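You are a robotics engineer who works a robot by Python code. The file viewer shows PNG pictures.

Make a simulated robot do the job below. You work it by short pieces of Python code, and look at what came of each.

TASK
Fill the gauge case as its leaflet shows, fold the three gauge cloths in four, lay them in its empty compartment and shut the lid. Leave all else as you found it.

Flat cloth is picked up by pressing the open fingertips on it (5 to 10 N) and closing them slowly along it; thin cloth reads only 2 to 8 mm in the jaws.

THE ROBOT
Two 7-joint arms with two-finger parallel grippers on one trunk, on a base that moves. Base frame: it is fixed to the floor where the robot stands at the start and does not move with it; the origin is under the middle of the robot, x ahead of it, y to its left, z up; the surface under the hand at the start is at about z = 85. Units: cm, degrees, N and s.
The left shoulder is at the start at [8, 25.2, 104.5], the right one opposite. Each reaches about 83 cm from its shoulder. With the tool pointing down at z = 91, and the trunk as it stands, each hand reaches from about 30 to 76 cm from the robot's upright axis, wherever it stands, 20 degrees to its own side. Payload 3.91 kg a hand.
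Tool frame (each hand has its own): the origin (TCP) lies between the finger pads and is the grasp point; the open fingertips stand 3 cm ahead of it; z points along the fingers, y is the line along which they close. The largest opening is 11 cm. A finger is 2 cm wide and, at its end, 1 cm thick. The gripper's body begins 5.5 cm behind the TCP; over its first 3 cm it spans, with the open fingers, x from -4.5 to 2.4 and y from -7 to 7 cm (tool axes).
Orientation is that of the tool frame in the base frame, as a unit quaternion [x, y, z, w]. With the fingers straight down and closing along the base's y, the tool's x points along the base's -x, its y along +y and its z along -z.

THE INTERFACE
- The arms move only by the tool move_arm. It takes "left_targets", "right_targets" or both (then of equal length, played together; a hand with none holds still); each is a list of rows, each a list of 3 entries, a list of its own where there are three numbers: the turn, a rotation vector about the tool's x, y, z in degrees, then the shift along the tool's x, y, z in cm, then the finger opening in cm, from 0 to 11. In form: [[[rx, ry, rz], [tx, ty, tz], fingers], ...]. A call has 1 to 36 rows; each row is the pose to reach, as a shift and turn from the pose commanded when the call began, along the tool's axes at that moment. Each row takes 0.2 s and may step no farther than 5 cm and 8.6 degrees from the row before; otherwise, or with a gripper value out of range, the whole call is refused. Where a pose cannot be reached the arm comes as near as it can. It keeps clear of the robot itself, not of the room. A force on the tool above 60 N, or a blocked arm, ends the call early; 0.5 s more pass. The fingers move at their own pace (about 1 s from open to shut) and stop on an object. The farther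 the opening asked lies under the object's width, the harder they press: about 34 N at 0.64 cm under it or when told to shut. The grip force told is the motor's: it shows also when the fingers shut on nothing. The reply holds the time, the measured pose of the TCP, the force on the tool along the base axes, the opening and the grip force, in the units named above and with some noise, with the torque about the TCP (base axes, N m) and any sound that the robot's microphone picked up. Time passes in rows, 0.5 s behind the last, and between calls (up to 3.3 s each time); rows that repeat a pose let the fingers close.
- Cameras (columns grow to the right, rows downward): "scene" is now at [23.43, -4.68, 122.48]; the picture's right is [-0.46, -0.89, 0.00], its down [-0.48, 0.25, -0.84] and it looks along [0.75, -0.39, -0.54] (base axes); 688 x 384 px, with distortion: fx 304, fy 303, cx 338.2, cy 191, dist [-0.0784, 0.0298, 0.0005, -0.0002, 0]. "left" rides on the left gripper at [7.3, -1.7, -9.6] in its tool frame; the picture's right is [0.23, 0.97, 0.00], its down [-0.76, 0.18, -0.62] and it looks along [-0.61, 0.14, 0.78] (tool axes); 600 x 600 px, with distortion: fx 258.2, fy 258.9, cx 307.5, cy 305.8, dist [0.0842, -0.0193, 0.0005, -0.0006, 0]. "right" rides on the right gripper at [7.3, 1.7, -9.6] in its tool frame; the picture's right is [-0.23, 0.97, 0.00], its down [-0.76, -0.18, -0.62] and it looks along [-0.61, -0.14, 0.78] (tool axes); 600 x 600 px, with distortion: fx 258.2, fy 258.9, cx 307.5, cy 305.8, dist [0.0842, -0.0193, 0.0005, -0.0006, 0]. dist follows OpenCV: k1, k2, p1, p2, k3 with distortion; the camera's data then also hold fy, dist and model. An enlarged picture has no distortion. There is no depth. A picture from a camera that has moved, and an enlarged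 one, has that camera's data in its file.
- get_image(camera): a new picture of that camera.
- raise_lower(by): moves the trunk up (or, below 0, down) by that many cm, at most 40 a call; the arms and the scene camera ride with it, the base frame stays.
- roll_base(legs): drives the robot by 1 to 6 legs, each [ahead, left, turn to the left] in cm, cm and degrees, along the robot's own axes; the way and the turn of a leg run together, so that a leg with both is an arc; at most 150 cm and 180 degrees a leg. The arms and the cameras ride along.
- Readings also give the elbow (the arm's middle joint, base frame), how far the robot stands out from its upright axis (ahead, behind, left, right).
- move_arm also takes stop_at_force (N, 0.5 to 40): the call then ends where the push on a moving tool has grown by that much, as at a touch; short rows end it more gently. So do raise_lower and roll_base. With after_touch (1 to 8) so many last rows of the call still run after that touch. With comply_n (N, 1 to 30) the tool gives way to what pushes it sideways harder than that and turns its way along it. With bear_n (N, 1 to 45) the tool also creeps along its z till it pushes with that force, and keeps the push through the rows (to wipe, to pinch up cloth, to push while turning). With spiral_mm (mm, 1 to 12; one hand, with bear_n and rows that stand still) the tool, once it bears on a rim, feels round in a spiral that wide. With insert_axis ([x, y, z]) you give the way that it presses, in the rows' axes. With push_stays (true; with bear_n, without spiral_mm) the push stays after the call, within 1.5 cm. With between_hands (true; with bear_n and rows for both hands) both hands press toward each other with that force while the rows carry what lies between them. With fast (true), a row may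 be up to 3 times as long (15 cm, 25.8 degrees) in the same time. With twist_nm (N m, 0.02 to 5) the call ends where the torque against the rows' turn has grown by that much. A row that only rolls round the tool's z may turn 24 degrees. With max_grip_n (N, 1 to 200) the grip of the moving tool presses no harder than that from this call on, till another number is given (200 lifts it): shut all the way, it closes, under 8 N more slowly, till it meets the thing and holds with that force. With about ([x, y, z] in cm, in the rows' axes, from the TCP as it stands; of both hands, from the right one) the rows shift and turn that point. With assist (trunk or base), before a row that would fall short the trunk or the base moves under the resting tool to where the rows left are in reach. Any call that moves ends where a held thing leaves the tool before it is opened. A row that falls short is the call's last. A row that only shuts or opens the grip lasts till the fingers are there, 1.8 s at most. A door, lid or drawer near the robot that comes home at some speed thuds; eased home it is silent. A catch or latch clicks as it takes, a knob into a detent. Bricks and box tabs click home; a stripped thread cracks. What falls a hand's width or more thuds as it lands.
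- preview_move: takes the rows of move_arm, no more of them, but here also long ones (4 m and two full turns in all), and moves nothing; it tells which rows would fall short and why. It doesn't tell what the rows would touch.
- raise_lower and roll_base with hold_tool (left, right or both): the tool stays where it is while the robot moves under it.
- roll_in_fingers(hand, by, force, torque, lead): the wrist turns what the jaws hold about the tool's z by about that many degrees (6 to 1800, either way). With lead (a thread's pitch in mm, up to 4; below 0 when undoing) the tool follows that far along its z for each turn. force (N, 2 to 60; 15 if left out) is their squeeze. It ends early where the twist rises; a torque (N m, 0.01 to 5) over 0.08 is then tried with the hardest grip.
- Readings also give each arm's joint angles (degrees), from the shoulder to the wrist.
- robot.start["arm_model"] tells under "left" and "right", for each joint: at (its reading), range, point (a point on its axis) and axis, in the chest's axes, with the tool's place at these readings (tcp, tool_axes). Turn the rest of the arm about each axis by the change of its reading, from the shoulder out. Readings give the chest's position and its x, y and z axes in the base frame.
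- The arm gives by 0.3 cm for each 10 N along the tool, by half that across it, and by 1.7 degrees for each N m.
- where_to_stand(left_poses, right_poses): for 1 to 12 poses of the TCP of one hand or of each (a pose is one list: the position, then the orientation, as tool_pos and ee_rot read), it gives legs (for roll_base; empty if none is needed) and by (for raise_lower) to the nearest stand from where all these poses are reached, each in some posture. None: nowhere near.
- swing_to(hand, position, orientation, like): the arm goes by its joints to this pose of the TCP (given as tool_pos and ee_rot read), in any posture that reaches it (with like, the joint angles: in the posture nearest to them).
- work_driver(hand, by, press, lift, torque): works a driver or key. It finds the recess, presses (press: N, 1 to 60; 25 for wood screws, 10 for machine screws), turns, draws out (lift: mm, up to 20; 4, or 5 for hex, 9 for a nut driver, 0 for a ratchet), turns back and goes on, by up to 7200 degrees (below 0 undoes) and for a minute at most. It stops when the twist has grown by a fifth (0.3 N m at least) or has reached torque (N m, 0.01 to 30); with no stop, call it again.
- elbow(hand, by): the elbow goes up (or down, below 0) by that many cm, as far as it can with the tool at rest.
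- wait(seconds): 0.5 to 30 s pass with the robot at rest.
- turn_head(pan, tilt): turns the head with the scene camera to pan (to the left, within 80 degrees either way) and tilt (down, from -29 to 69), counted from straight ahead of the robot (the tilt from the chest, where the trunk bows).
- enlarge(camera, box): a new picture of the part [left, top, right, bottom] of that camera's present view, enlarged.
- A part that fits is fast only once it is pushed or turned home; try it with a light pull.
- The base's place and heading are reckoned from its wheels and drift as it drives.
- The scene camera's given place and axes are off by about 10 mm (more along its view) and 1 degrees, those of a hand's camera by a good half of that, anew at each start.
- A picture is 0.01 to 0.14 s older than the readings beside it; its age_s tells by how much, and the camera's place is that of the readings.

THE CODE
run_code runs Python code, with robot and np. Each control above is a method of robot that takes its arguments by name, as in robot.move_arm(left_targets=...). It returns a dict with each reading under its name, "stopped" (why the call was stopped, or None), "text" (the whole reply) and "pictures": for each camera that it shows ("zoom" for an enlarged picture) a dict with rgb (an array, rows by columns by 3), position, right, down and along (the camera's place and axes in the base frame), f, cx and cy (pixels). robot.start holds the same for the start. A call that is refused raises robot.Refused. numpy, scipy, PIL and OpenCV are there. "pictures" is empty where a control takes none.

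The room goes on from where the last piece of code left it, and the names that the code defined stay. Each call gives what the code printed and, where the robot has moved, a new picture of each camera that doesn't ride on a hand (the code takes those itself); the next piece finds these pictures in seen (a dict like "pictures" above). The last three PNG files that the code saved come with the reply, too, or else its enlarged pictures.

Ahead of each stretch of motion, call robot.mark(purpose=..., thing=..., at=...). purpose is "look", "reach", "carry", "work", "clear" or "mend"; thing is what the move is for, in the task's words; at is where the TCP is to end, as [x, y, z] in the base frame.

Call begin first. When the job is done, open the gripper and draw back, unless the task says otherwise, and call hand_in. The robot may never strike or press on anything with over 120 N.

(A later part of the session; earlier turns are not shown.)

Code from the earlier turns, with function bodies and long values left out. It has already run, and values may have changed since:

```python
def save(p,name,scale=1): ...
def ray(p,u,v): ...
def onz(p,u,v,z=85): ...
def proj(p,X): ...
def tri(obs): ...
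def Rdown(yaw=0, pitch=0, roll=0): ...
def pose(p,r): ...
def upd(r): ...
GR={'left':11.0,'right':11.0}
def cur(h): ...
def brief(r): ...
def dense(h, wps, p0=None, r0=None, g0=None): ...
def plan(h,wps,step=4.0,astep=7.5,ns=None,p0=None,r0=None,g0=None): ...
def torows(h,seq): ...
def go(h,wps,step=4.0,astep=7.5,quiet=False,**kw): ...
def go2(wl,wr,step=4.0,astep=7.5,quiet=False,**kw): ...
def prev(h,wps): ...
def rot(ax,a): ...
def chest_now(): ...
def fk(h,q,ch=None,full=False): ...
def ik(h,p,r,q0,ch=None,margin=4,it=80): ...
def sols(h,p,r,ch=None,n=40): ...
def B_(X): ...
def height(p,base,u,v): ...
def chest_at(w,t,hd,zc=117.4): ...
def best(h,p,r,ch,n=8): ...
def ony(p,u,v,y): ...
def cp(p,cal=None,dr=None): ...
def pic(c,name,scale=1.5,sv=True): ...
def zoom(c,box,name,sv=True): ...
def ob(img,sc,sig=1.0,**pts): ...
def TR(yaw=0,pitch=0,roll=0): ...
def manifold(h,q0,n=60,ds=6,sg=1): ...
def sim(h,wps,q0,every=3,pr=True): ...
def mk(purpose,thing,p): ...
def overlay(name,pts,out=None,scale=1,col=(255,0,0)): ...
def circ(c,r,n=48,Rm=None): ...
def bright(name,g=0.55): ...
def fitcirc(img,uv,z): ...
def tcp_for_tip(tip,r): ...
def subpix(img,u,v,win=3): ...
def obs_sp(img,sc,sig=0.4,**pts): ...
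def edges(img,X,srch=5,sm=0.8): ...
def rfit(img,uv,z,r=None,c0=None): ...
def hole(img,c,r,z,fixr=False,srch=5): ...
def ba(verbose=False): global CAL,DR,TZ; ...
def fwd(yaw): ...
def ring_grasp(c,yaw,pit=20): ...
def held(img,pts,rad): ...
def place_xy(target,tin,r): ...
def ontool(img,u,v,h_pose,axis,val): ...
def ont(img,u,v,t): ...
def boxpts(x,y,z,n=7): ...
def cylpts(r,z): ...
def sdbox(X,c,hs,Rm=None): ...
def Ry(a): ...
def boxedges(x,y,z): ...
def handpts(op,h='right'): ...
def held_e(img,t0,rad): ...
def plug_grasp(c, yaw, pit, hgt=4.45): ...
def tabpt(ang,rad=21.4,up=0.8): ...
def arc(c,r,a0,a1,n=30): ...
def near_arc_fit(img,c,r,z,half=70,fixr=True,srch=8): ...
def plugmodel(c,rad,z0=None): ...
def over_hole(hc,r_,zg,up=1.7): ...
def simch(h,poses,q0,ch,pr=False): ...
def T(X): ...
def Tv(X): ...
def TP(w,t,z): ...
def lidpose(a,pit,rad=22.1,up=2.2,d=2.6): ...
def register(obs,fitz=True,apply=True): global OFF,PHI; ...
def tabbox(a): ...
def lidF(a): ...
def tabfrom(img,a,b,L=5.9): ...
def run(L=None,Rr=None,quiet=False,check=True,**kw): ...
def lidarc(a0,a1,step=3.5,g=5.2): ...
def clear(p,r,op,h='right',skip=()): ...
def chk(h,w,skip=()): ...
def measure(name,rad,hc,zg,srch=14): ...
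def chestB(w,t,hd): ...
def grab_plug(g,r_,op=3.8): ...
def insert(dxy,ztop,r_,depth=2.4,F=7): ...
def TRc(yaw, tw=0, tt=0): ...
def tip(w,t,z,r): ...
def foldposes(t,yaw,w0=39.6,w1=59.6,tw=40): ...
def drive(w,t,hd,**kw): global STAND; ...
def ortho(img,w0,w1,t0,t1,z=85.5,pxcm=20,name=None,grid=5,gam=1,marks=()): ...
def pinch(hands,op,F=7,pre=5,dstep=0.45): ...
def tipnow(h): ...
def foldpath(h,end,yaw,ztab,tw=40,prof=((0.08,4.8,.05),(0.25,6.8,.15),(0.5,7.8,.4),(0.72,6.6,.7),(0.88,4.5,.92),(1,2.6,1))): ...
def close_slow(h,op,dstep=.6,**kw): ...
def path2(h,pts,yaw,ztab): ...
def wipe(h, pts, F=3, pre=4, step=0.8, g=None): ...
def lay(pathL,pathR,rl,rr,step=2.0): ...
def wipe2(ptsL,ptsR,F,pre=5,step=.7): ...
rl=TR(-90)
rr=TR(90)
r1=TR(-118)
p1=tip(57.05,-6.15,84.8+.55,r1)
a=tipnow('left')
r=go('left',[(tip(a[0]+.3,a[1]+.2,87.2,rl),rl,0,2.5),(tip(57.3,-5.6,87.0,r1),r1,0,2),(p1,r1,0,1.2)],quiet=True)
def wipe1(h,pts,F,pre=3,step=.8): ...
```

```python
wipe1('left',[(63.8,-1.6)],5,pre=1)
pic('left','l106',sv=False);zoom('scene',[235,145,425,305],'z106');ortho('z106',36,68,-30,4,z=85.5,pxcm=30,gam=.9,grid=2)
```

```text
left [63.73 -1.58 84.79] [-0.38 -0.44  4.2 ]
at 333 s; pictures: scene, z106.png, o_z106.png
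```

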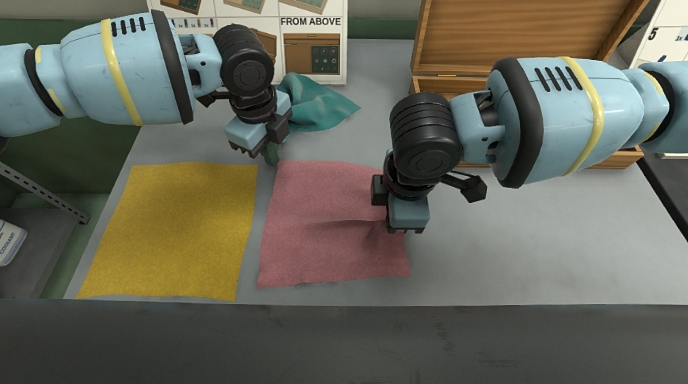

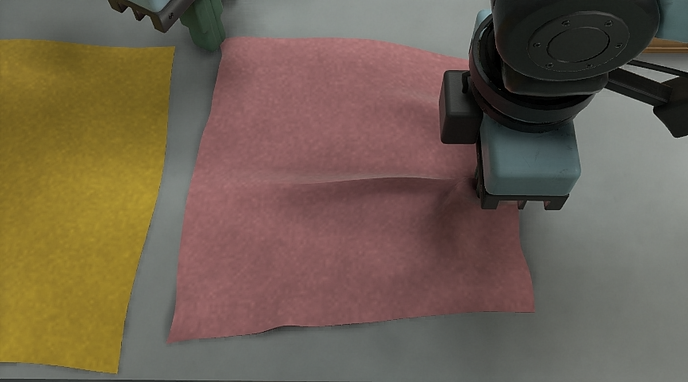

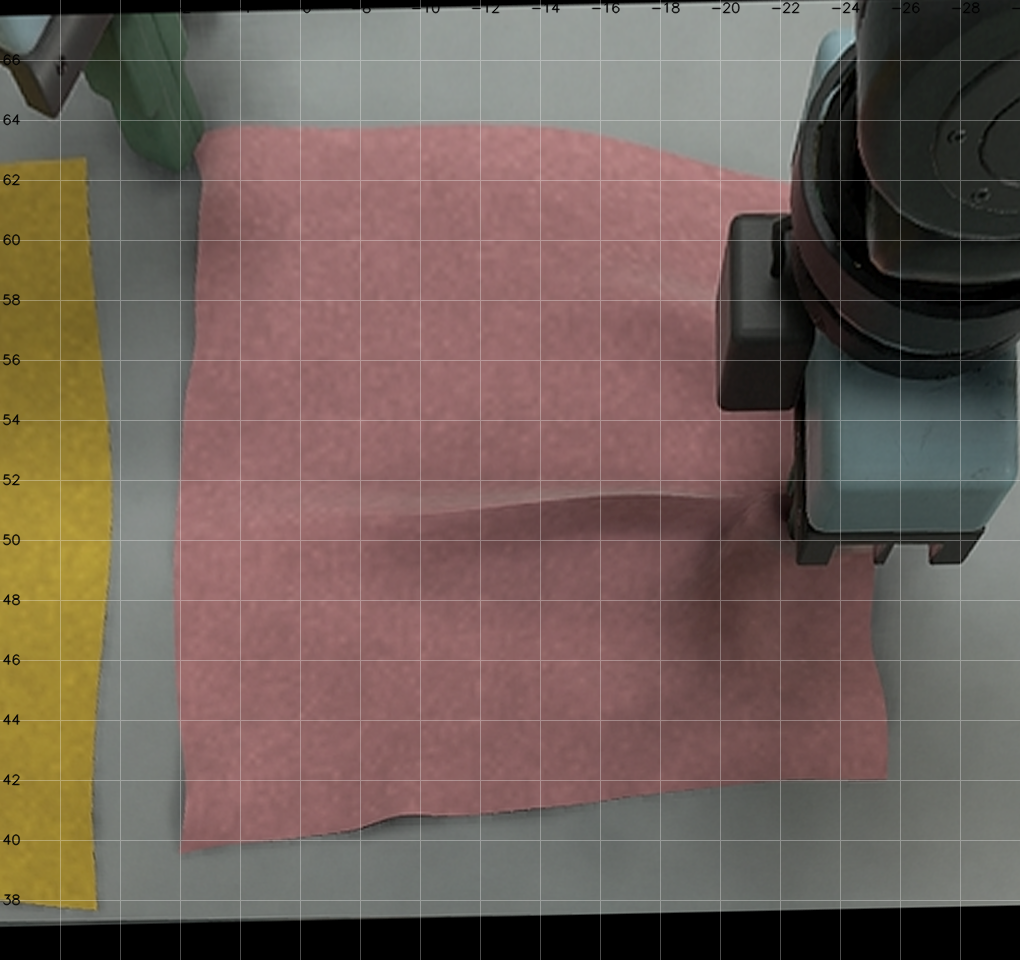

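```python
pl=tip(51.75,-4.15,84.8+.8,rl)
mk('reach','pink gauge cloth',pl)
rm=TR(-110)
r=go('left',[(tip(63.7,-1.5,86.6,r1),r1,0,2),(tip(60,-2.2,88.2,rm),rm,3.8,3),(tip(52.5,-4.0,87.6,rl),rl,3.8,2.5),(pl,rl,3.8,1.2)],quiet=True)
pic('left','l107',sv=False);ortho('l107',36,68,-18,6,z=85.05,pxcm=28,gam=.7,grid=2,marks=[tipnow('left')]);print(tipnow('left'))
```

```text
[51.83 -4.1  85.42]
at 335 s; pictures: scene, o_l107.png
```

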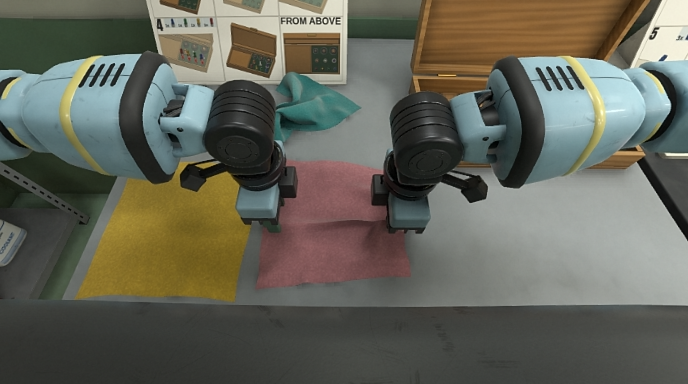

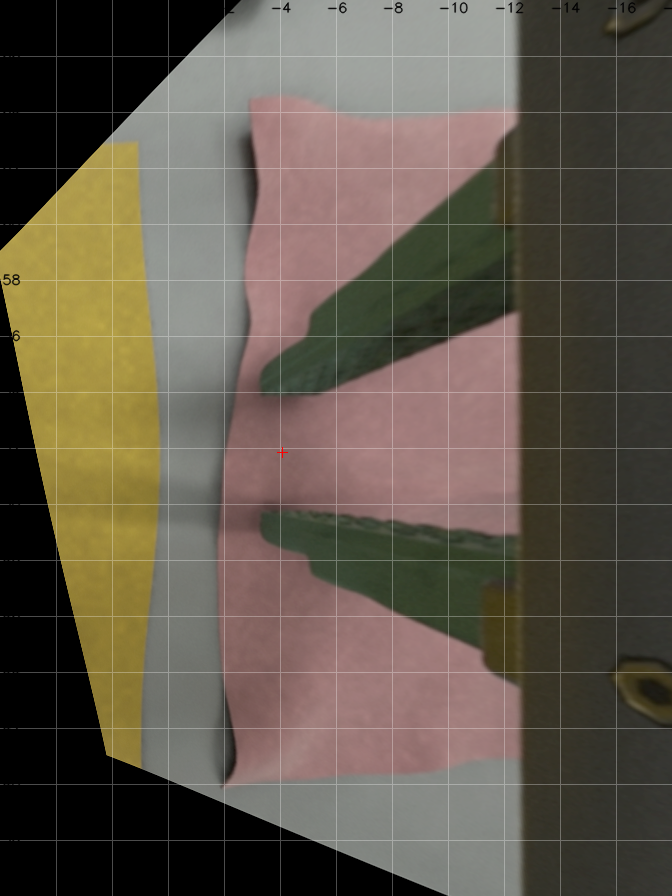

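```python
r=pinch(['left'],3.8,F=7,pre=4)
print(r['right_gripper_width'])
pic('left','l108')
```

```text
left tip [51.85 -4.14 84.79] w 0.2 g 34.3 F [0.9, 0.7, 7.0]
None []
0.2
at 338 s; pictures: scene, l108.png
```

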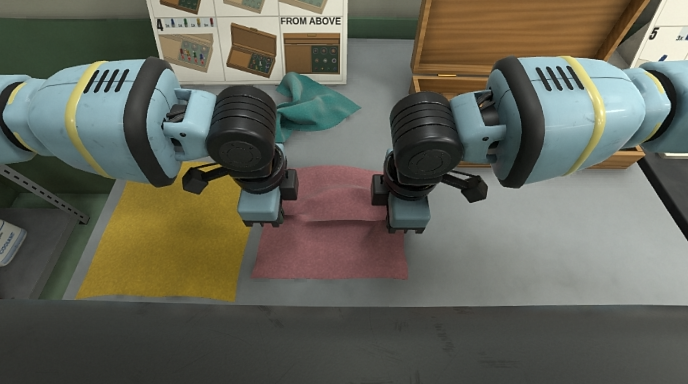

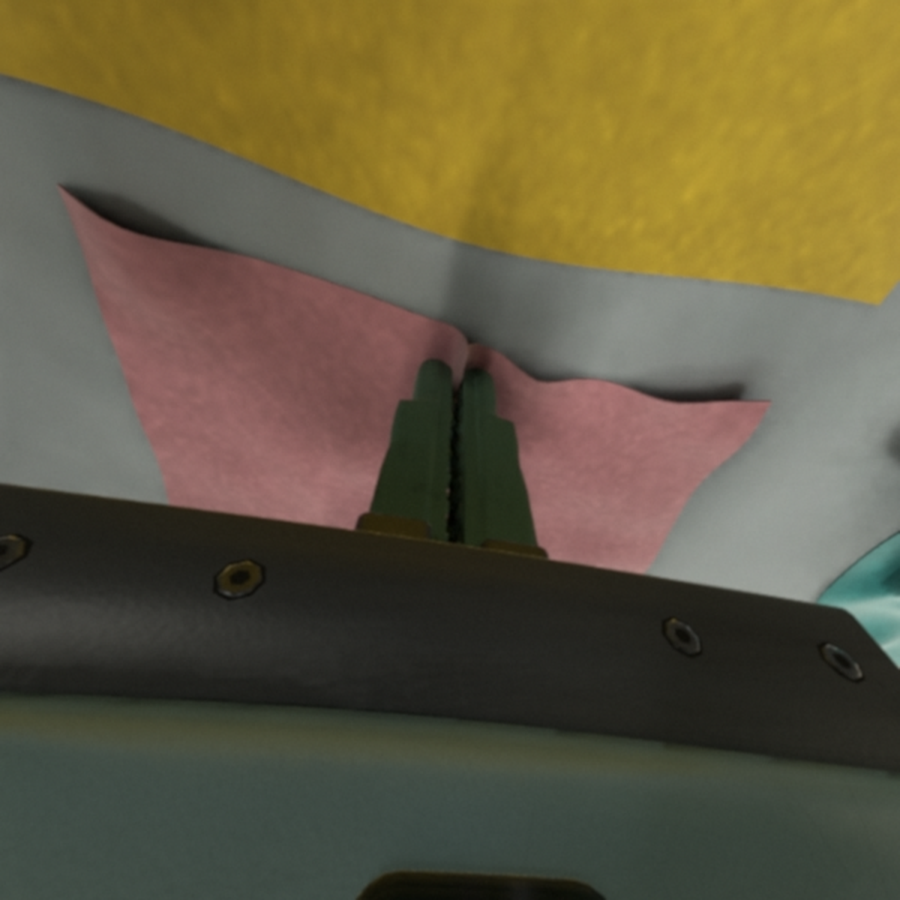

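```python
ZL,ZR=84.8,85.3
mk('work','pink gauge cloth',tip(57.5,-27.5,ZR+14,rr))
r=lay([(52,-4.3,ZL+3),(54,-5.5,ZL+9),(57.5,-8.1,ZL+14)],[(51.2,-23.7,ZR+3),(53.6,-24.9,ZR+9),(57.5,-27.5,ZR+14)],rl,rr,step=2.0)
print(r['left_gripper_width'],r['right_gripper_width'])
zoom('scene',[235,100,445,290],'z109');pic('left','l109');pic('right','r109')
```

```text
0.2 0.2
at 342 s; pictures: scene, z109.png, l109.png, r109.png
```

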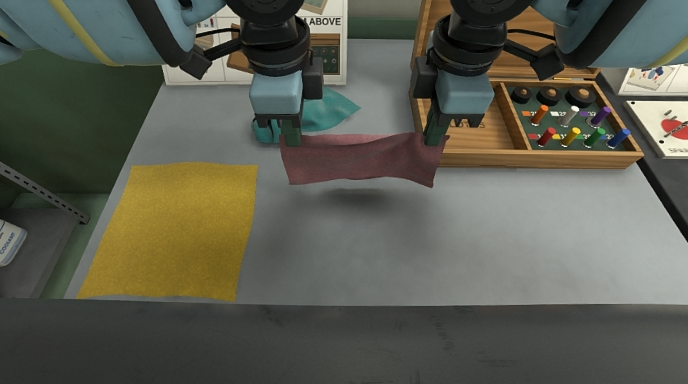

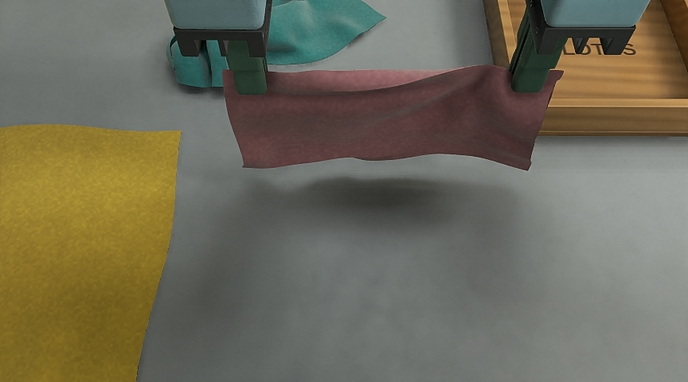

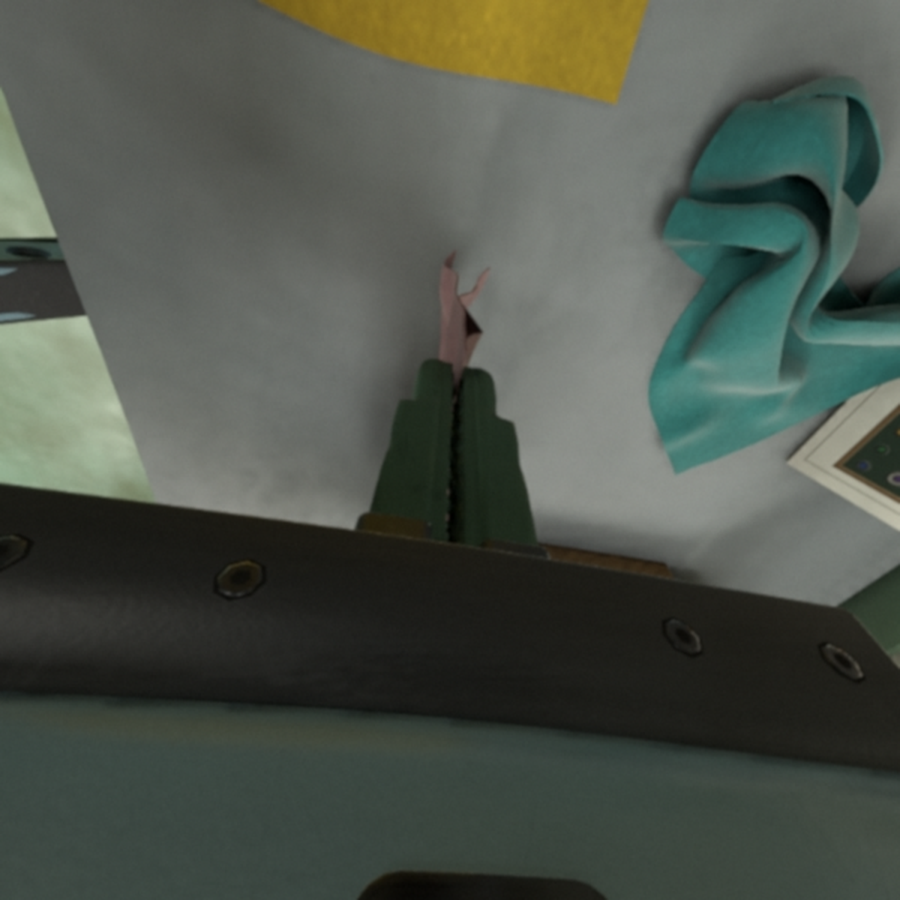

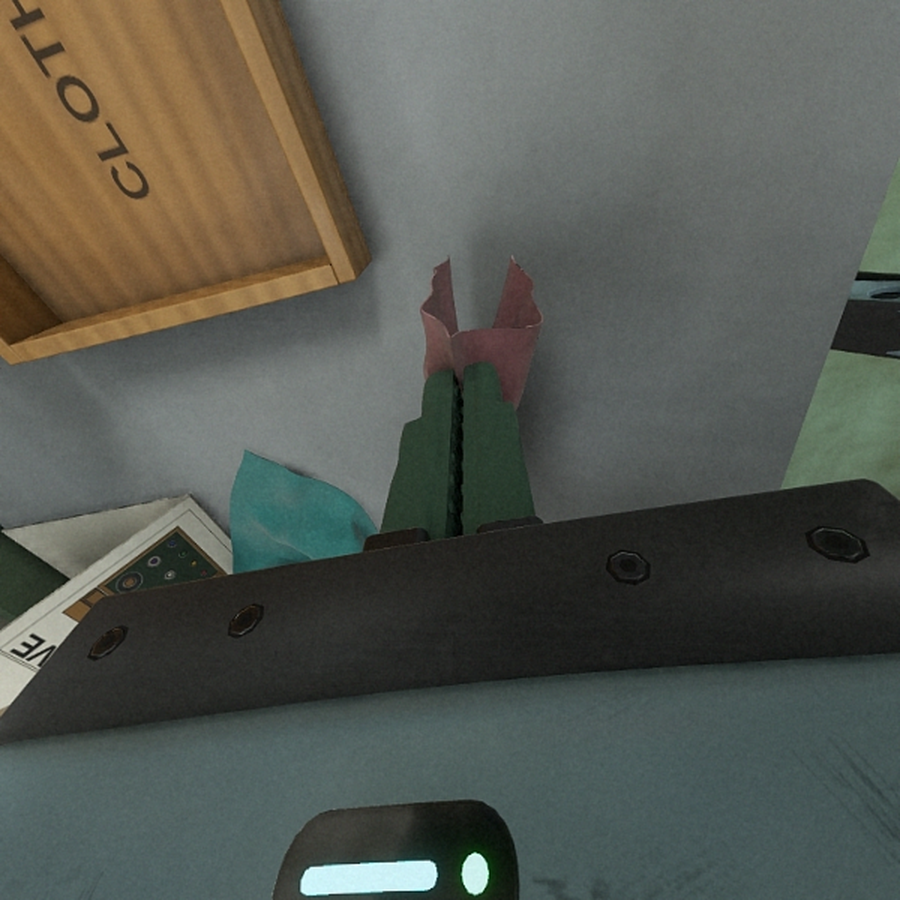

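```python
def draglay2(prof,tL,tR,step=1.8):
    wl=[];wr=[]
    for w_,z,tw in prof:
        a=TRc(-90,tw);b=TRc(90,tw)
        wl.append((tip(w_,tL,ZL+z,a),a,0,step));wr.append((tip(w_,tR,ZR+z,b),b,0,step))
    return go2(wl,wr,quiet=True)
mk('work','pink gauge cloth',tip(44,-27.6,ZR+1.2,rr))
r=draglay2([(56.6,12.3,0),(54.5,10.2,-2),(51,6.5,-6),(47.5,3.2,-10),(44.2,1.4,-12)],-8.0,-27.6)
print(r['left_gripper_width'],r['right_gripper_width'],tipnow('left'),tipnow('right'))
pic('left','l110');pic('right','r110')
```

```text
0.2 0.2 [44.13 -7.94 86.2 ] [ 44.21 -27.57  86.68]
at 345 s; pictures: scene, l110.png, r110.png
```

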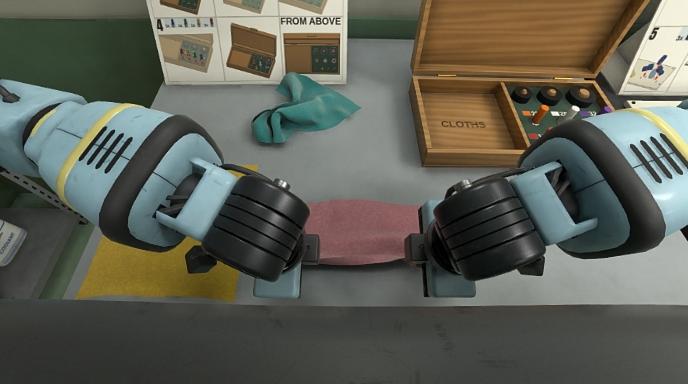

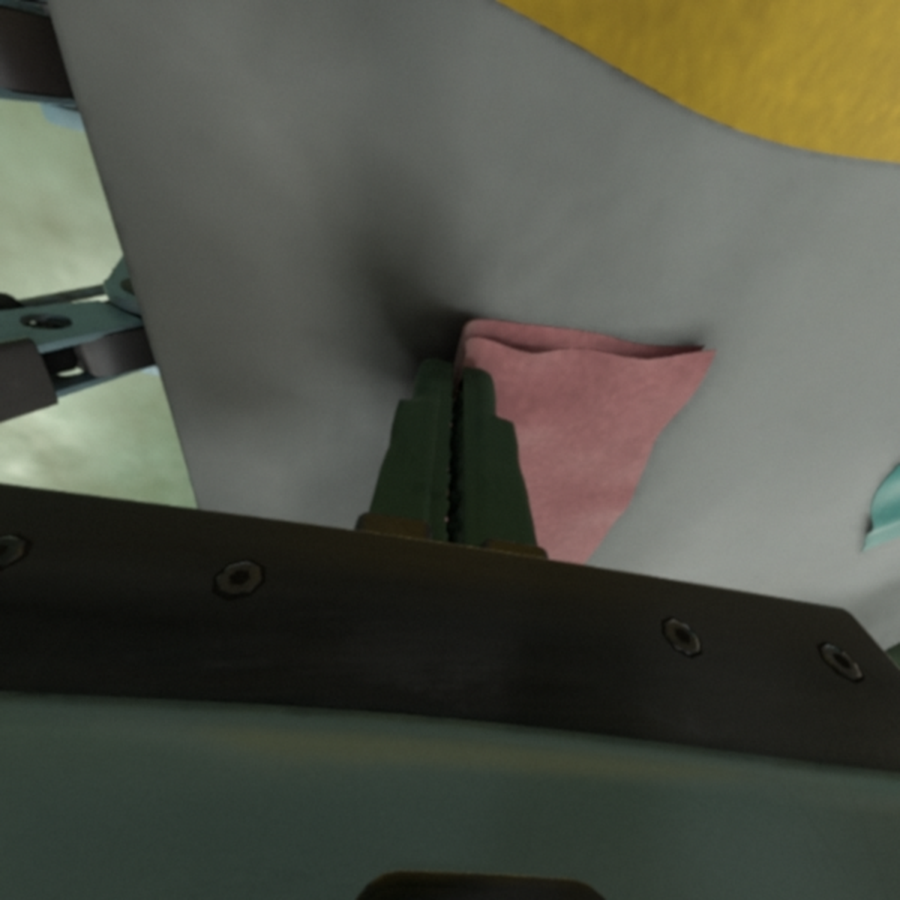

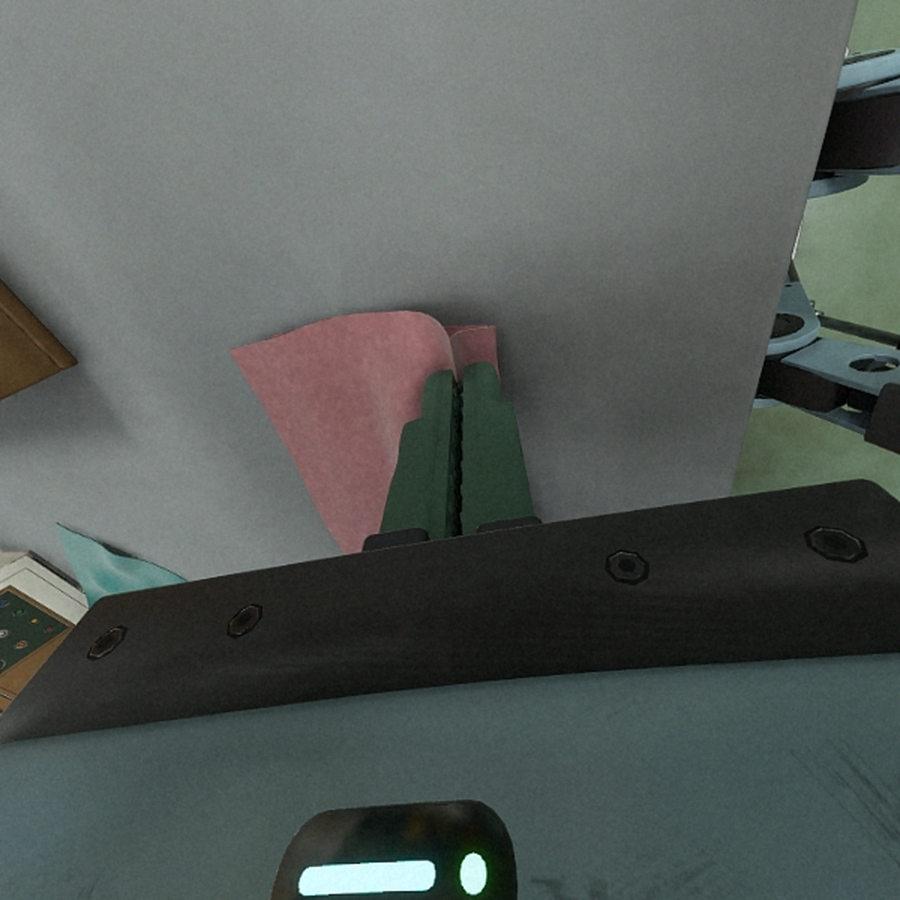

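```python
a=TRc(-90,-12);b=TRc(90,-12)
rb=TR(35)
mk('clear','pink gauge cloth',tip(49,-33,ZR+9,rb))
wl=[(tip(43.9,-8,ZL+1.4,a),a,1.2,.3),(tip(43.2,-8,ZL+1.5,a),a,2.4,.4),(tip(43.2,-7.6,ZL+4.5,a),a,2.8,2),(tip(47,5,ZL+9,rl),rl,3.8,3)]
wr=[(tip(43.9,-27.6,ZR+1.4,b),b,1.2,.3),(tip(43.2,-27.6,ZR+1.5,b),b,2.4,.4),(tip(43.2,-27.8,ZR+4.5,b),b,2.8,2),(tip(48,-32,ZR+9,rb),rb,9,3)]
r=go2(wl,wr,quiet=True)
zoom('scene',[265,160,465,300],'z111');ortho('z111',38,62,-34,-2,z=85.55,pxcm=32,gam=.9,grid=2)
```

```text
Traceback (most recent call last):
  File "code157", line 6, in <module>
    r=go2(wl,wr,quiet=True)
  File "code5", line 66, in go2
    return run(plan('left',wl,ns=ns)[0],plan('right',wr,ns=ns)[0],quiet=quiet,**kw)
  File "code88", line 12, in run
    if 'every row is in reach' not in t: raise RuntimeError(t)
                                         ^^^^^^^^^^^^^^^^^^^^^
RuntimeError: right hand would fall short: row 6 (row 6: joint 4 at its end (1 is at the shoulder); short by 1.5 cm and 0.0 degrees; another posture of the arm reaches the last pose; with assist the robot looks for a place from which the rows are in reach)
at 345 s; pictures: scene
```

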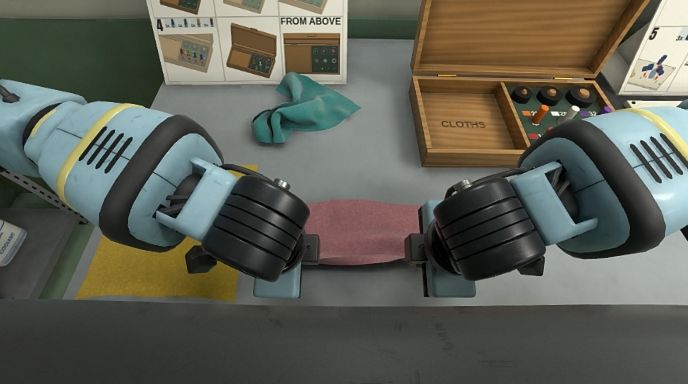

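```python
a1=TRc(-90,-9);b1=TRc(90,-9);a2=TRc(-90,-5);b2=TRc(90,-5)
wl=[(tip(43.9,-8,ZL+1.4,a1),a1,1.2,.3),(tip(43.3,-8,ZL+1.5,a2),a2,2.4,.4),(tip(43.3,-7.6,ZL+4.5,rl),rl,2.8,2),(tip(47,5,ZL+9,rl),rl,3.8,3)]
wr=[(tip(43.9,-27.6,ZR+1.4,b1),b1,1.2,.3),(tip(43.3,-27.6,ZR+1.5,b2),b2,2.4,.4),(tip(43.3,-27.8,ZR+4.5,rr),rr,2.8,2),(tip(49,-33,ZR+9,rb),rb,9,3)]
r=go2(wl,wr,quiet=True)
zoom('scene',[265,160,465,300],'z111');ortho('z111',38,62,-34,-2,z=85.55,pxcm=32,gam=.9,grid=2)
```

```text
at 348 s; pictures: scene, z111.png, o_z111.png
```

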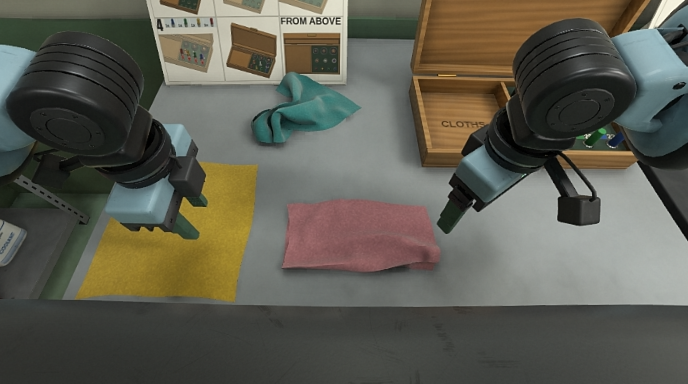

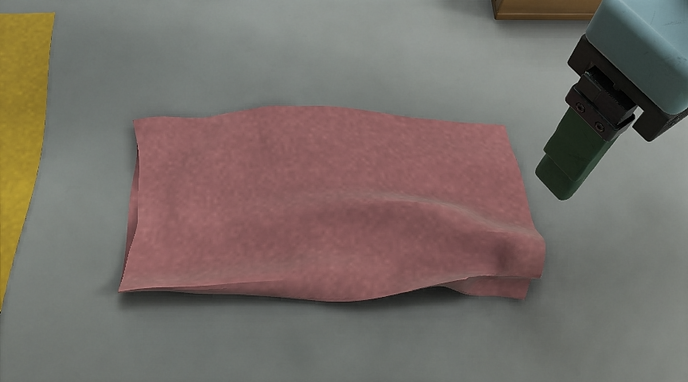

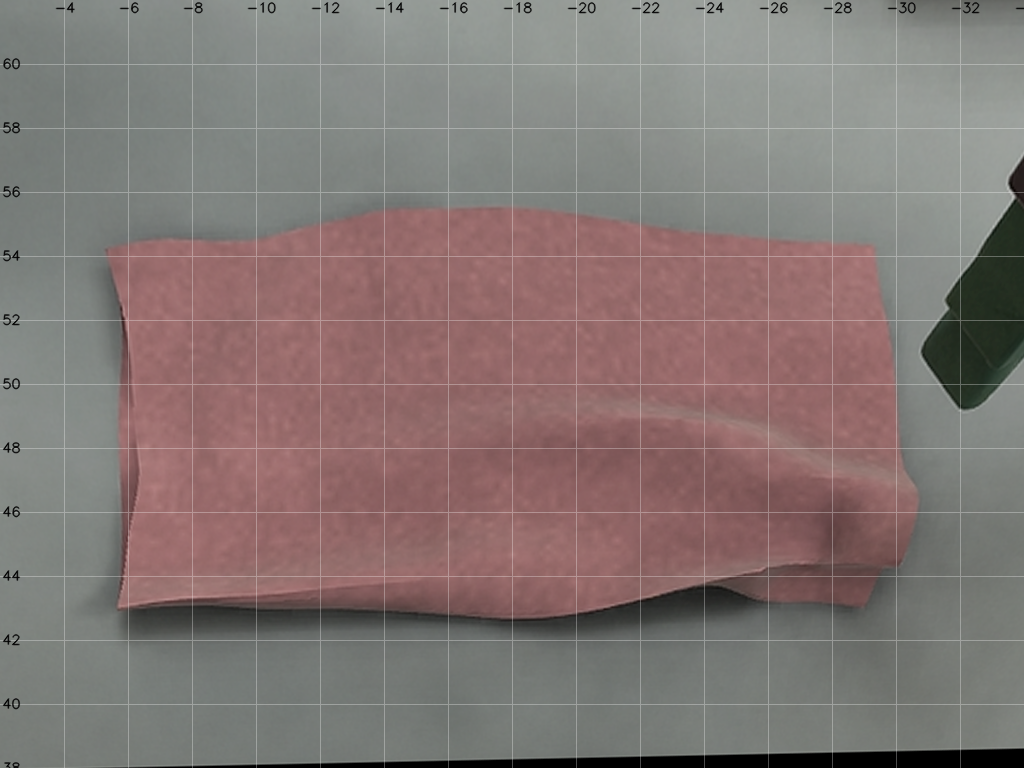

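```python
r0=TR(0)
pr=tip(48.8,-17.6,ZR+1.6,r0)
mk('reach','pink gauge cloth',pr)
rm=TR(8)
r=go('right',[(tip(48.8,-20,ZR+6,rm),rm,8.5,3),(tip(48.8,-17.6,ZR+3.2,r0),r0,8.5,2)],quiet=True)
pic('right','r112');ortho('r112',38,62,-34,-2,z=85.55,pxcm=32,gam=.8,grid=2,marks=[tipnow('right')]);print(tipnow('right'))
```

```text
[ 48.67 -17.54  88.52]
at 350 s; pictures: scene, r112.png, o_r112.png
```

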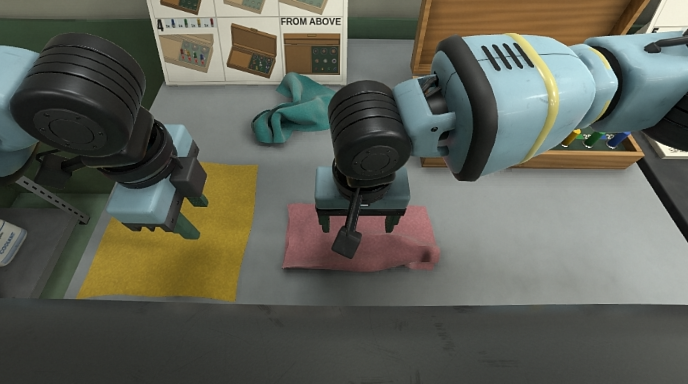

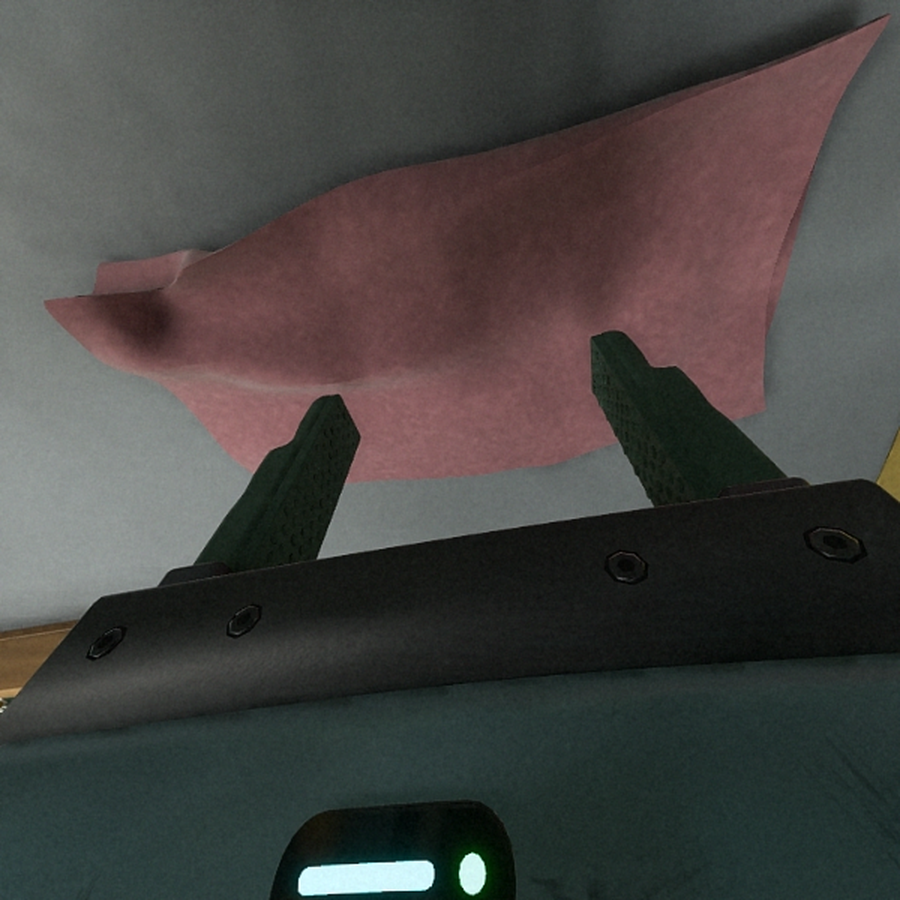

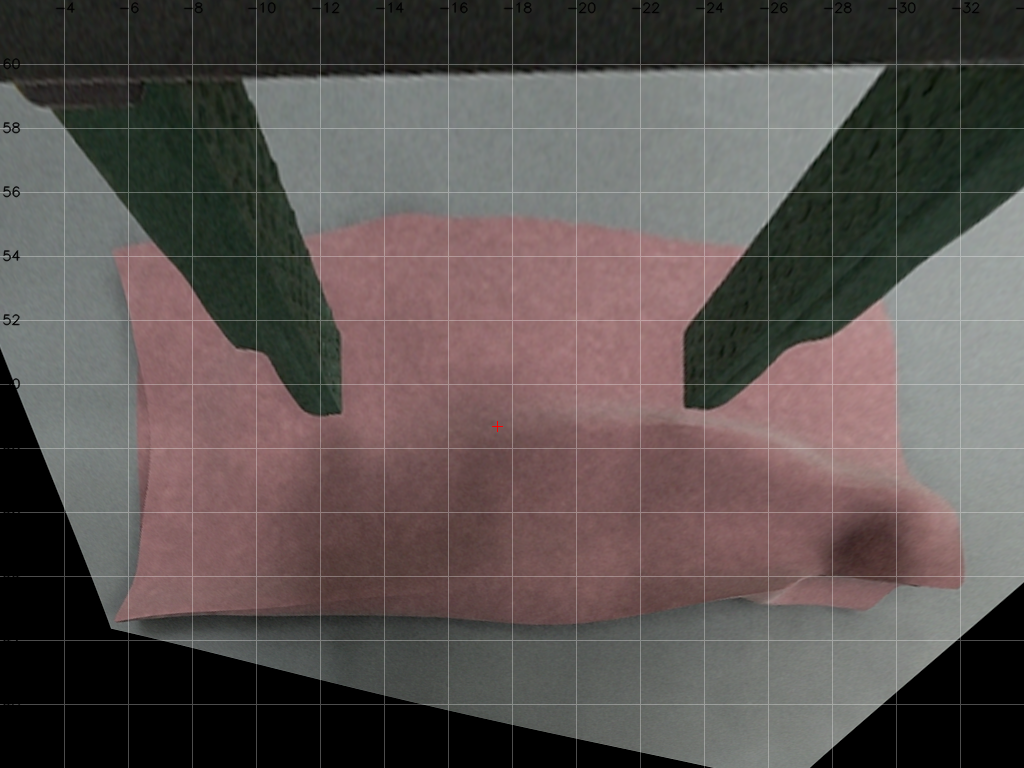

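```python
r=go('right',[(tip(48.9,-17.85,ZR+.8,r0),r0,8.5,1.2)],quiet=True)
r=pinch(['right'],8.5,F=9,pre=5,dstep=0.5)
pic('right','r113');zoom('scene',[265,160,465,300],'z113')
```

```text
right tip [ 48.95 -17.81  85.35] w 0.31 g 14.5 F [0.5, -1.9, 10.2]
None []
at 361 s; pictures: scene, r113.png, z113.png
```

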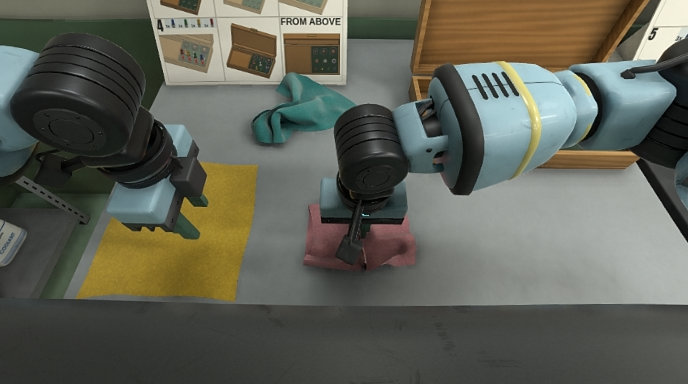

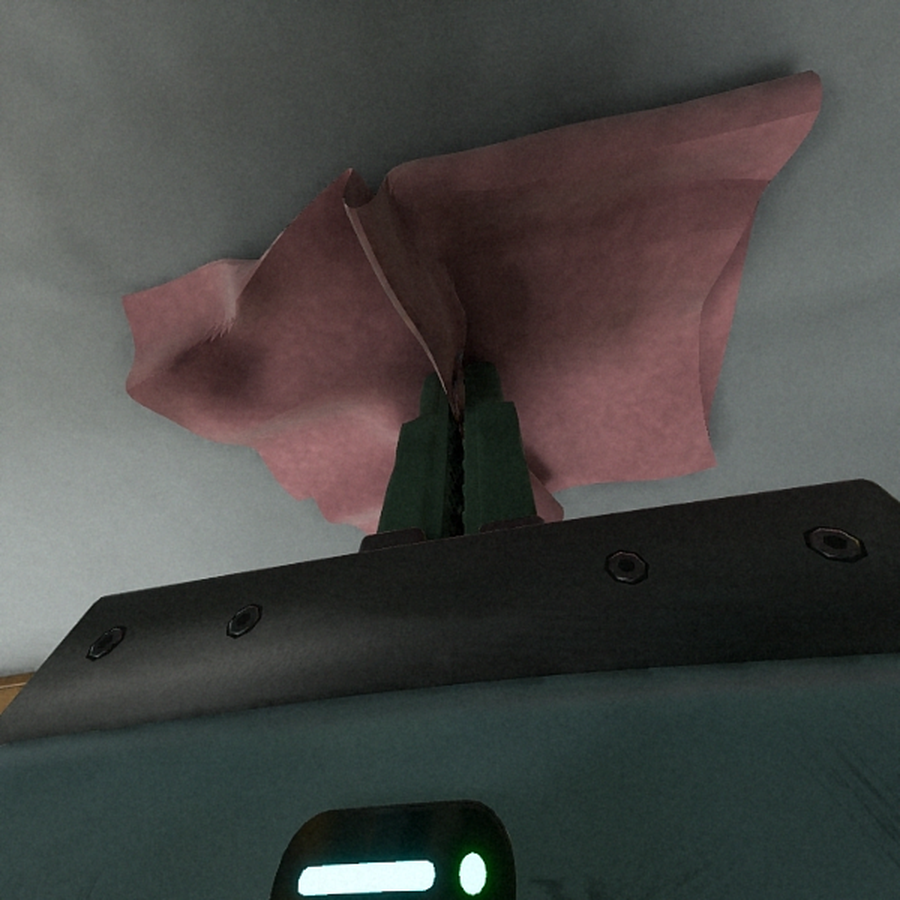

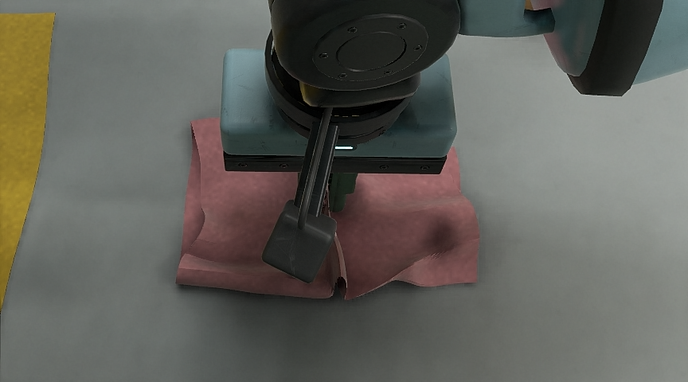

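```python
mk('carry','pink gauge cloth',tip(52,-20,ZR+14,r0))
r=go('right',[(tip(48.95,-17.8,ZR+3,r0),r0,0,1.2),(tip(49.3,-18,ZR+9,r0),r0,0,2),(tip(52,-20,ZR+14,r0),r0,0,2)],quiet=True)
print(r['right_gripper_width'],r['right_grip_force'])
pic('right','r114');zoom('scene',[300,130,460,270],'z114');pic('left','l114')
```

```text
0.29 14.4
at 364 s; pictures: scene, r114.png, z114.png, l114.png
```

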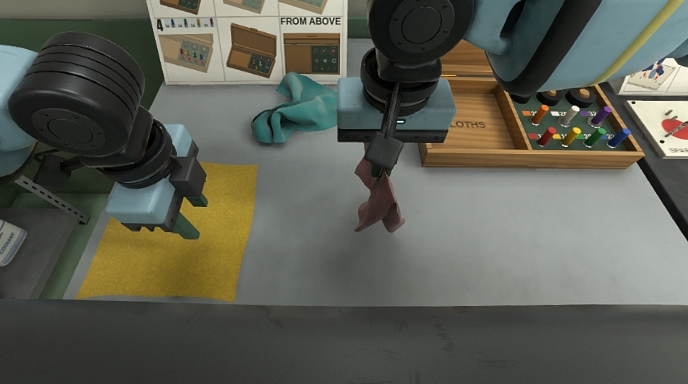

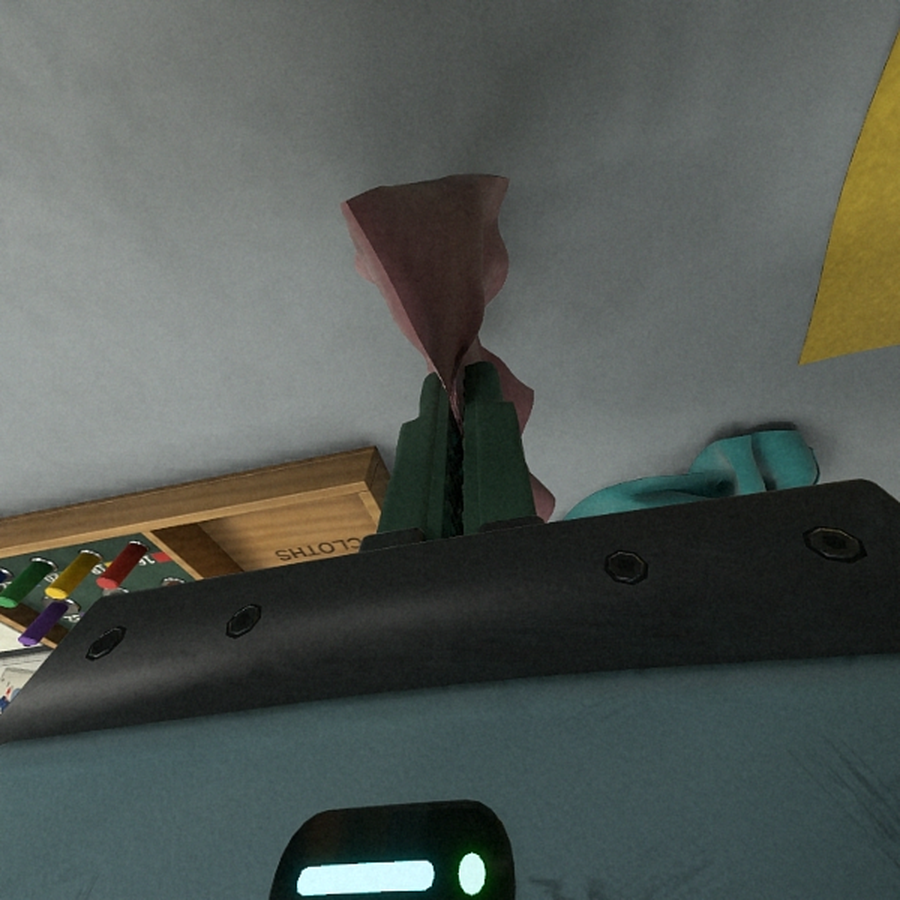

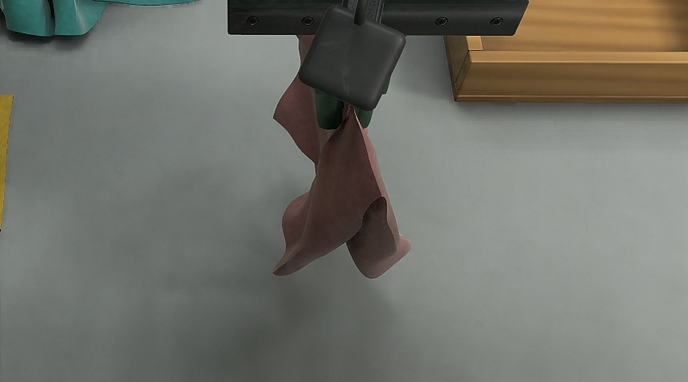

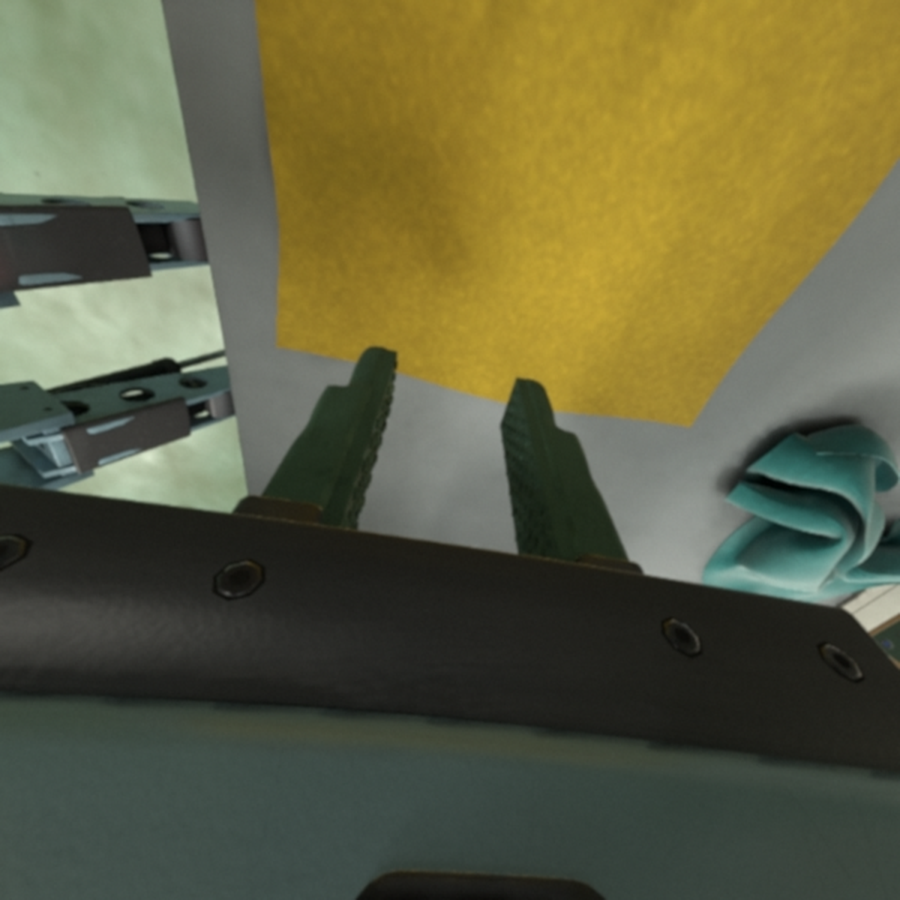

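```python
mk('carry','pink gauge cloth',tip(58,-29,ZR+16,rr))
r=go('right',[(tip(58,-29,ZR+16,rr),rr,0,2)],astep=6,quiet=True)
print(r['right_gripper_width'],r['right_grip_force'])
pic('right','r115');zoom('scene',[370,80,510,220],'z115')
```

```text
0.29 13.8
at 368 s; pictures: scene, r115.png, z115.png
```

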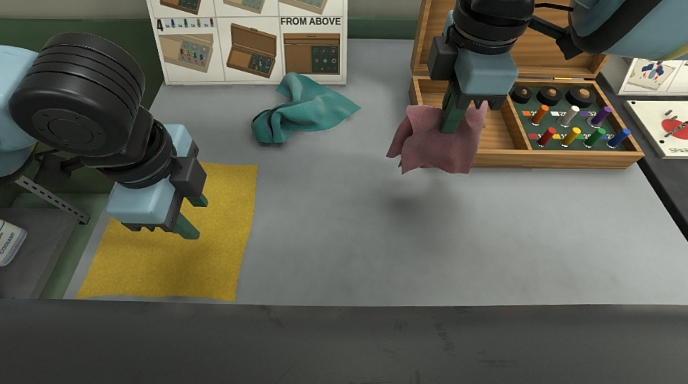

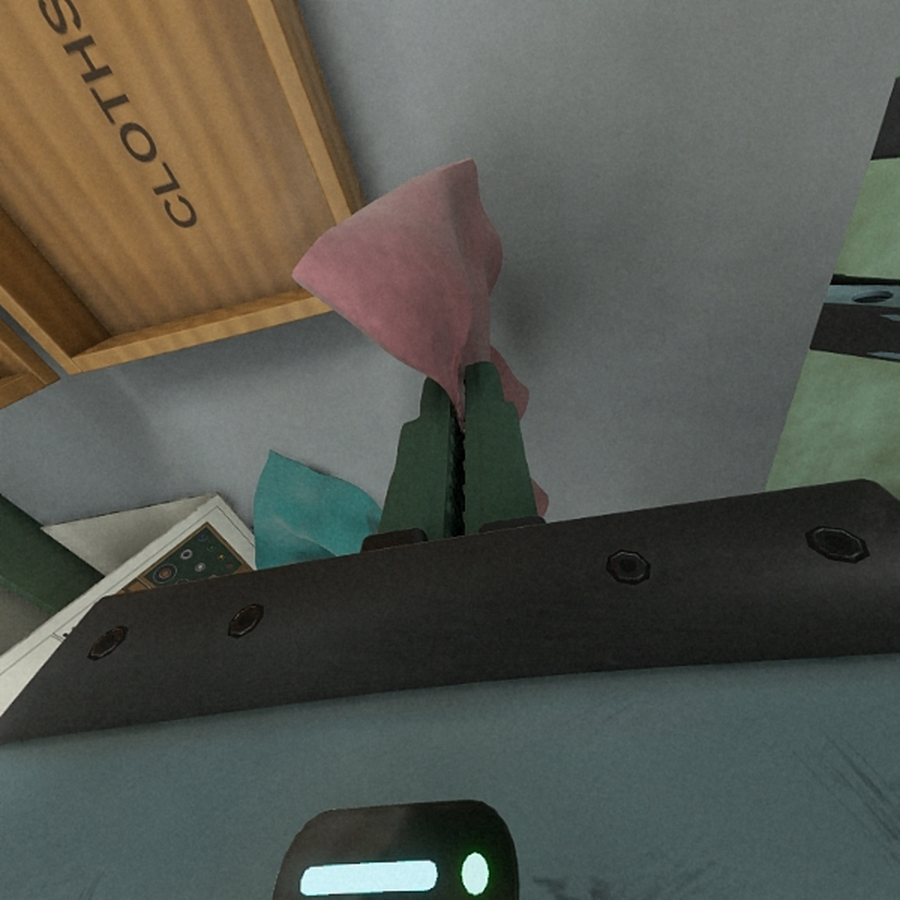

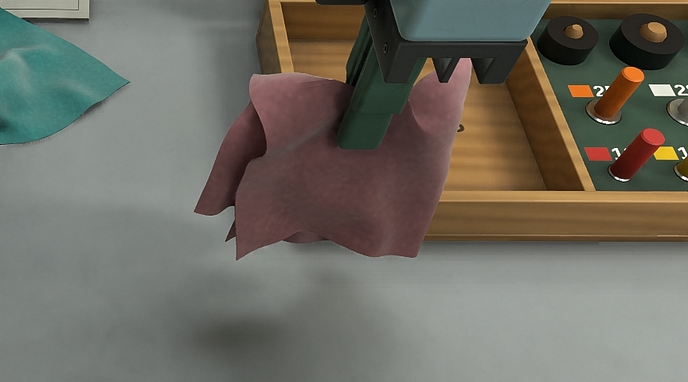

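```python
ortho('r115',56,90,-56,-24,z=89.8,pxcm=26,gam=.8,grid=2)
ortho('s100',56,90,-56,-24,z=89.8,pxcm=26,gam=.8,grid=2)
pic('scene','s116',sv=False);ortho('s116',56,92,-76,-24,z=89.8,pxcm=22,gam=.8,grid=2)
```

```text
at 368 s; pictures: o_r115.png, o_s100.png, o_s116.png
```

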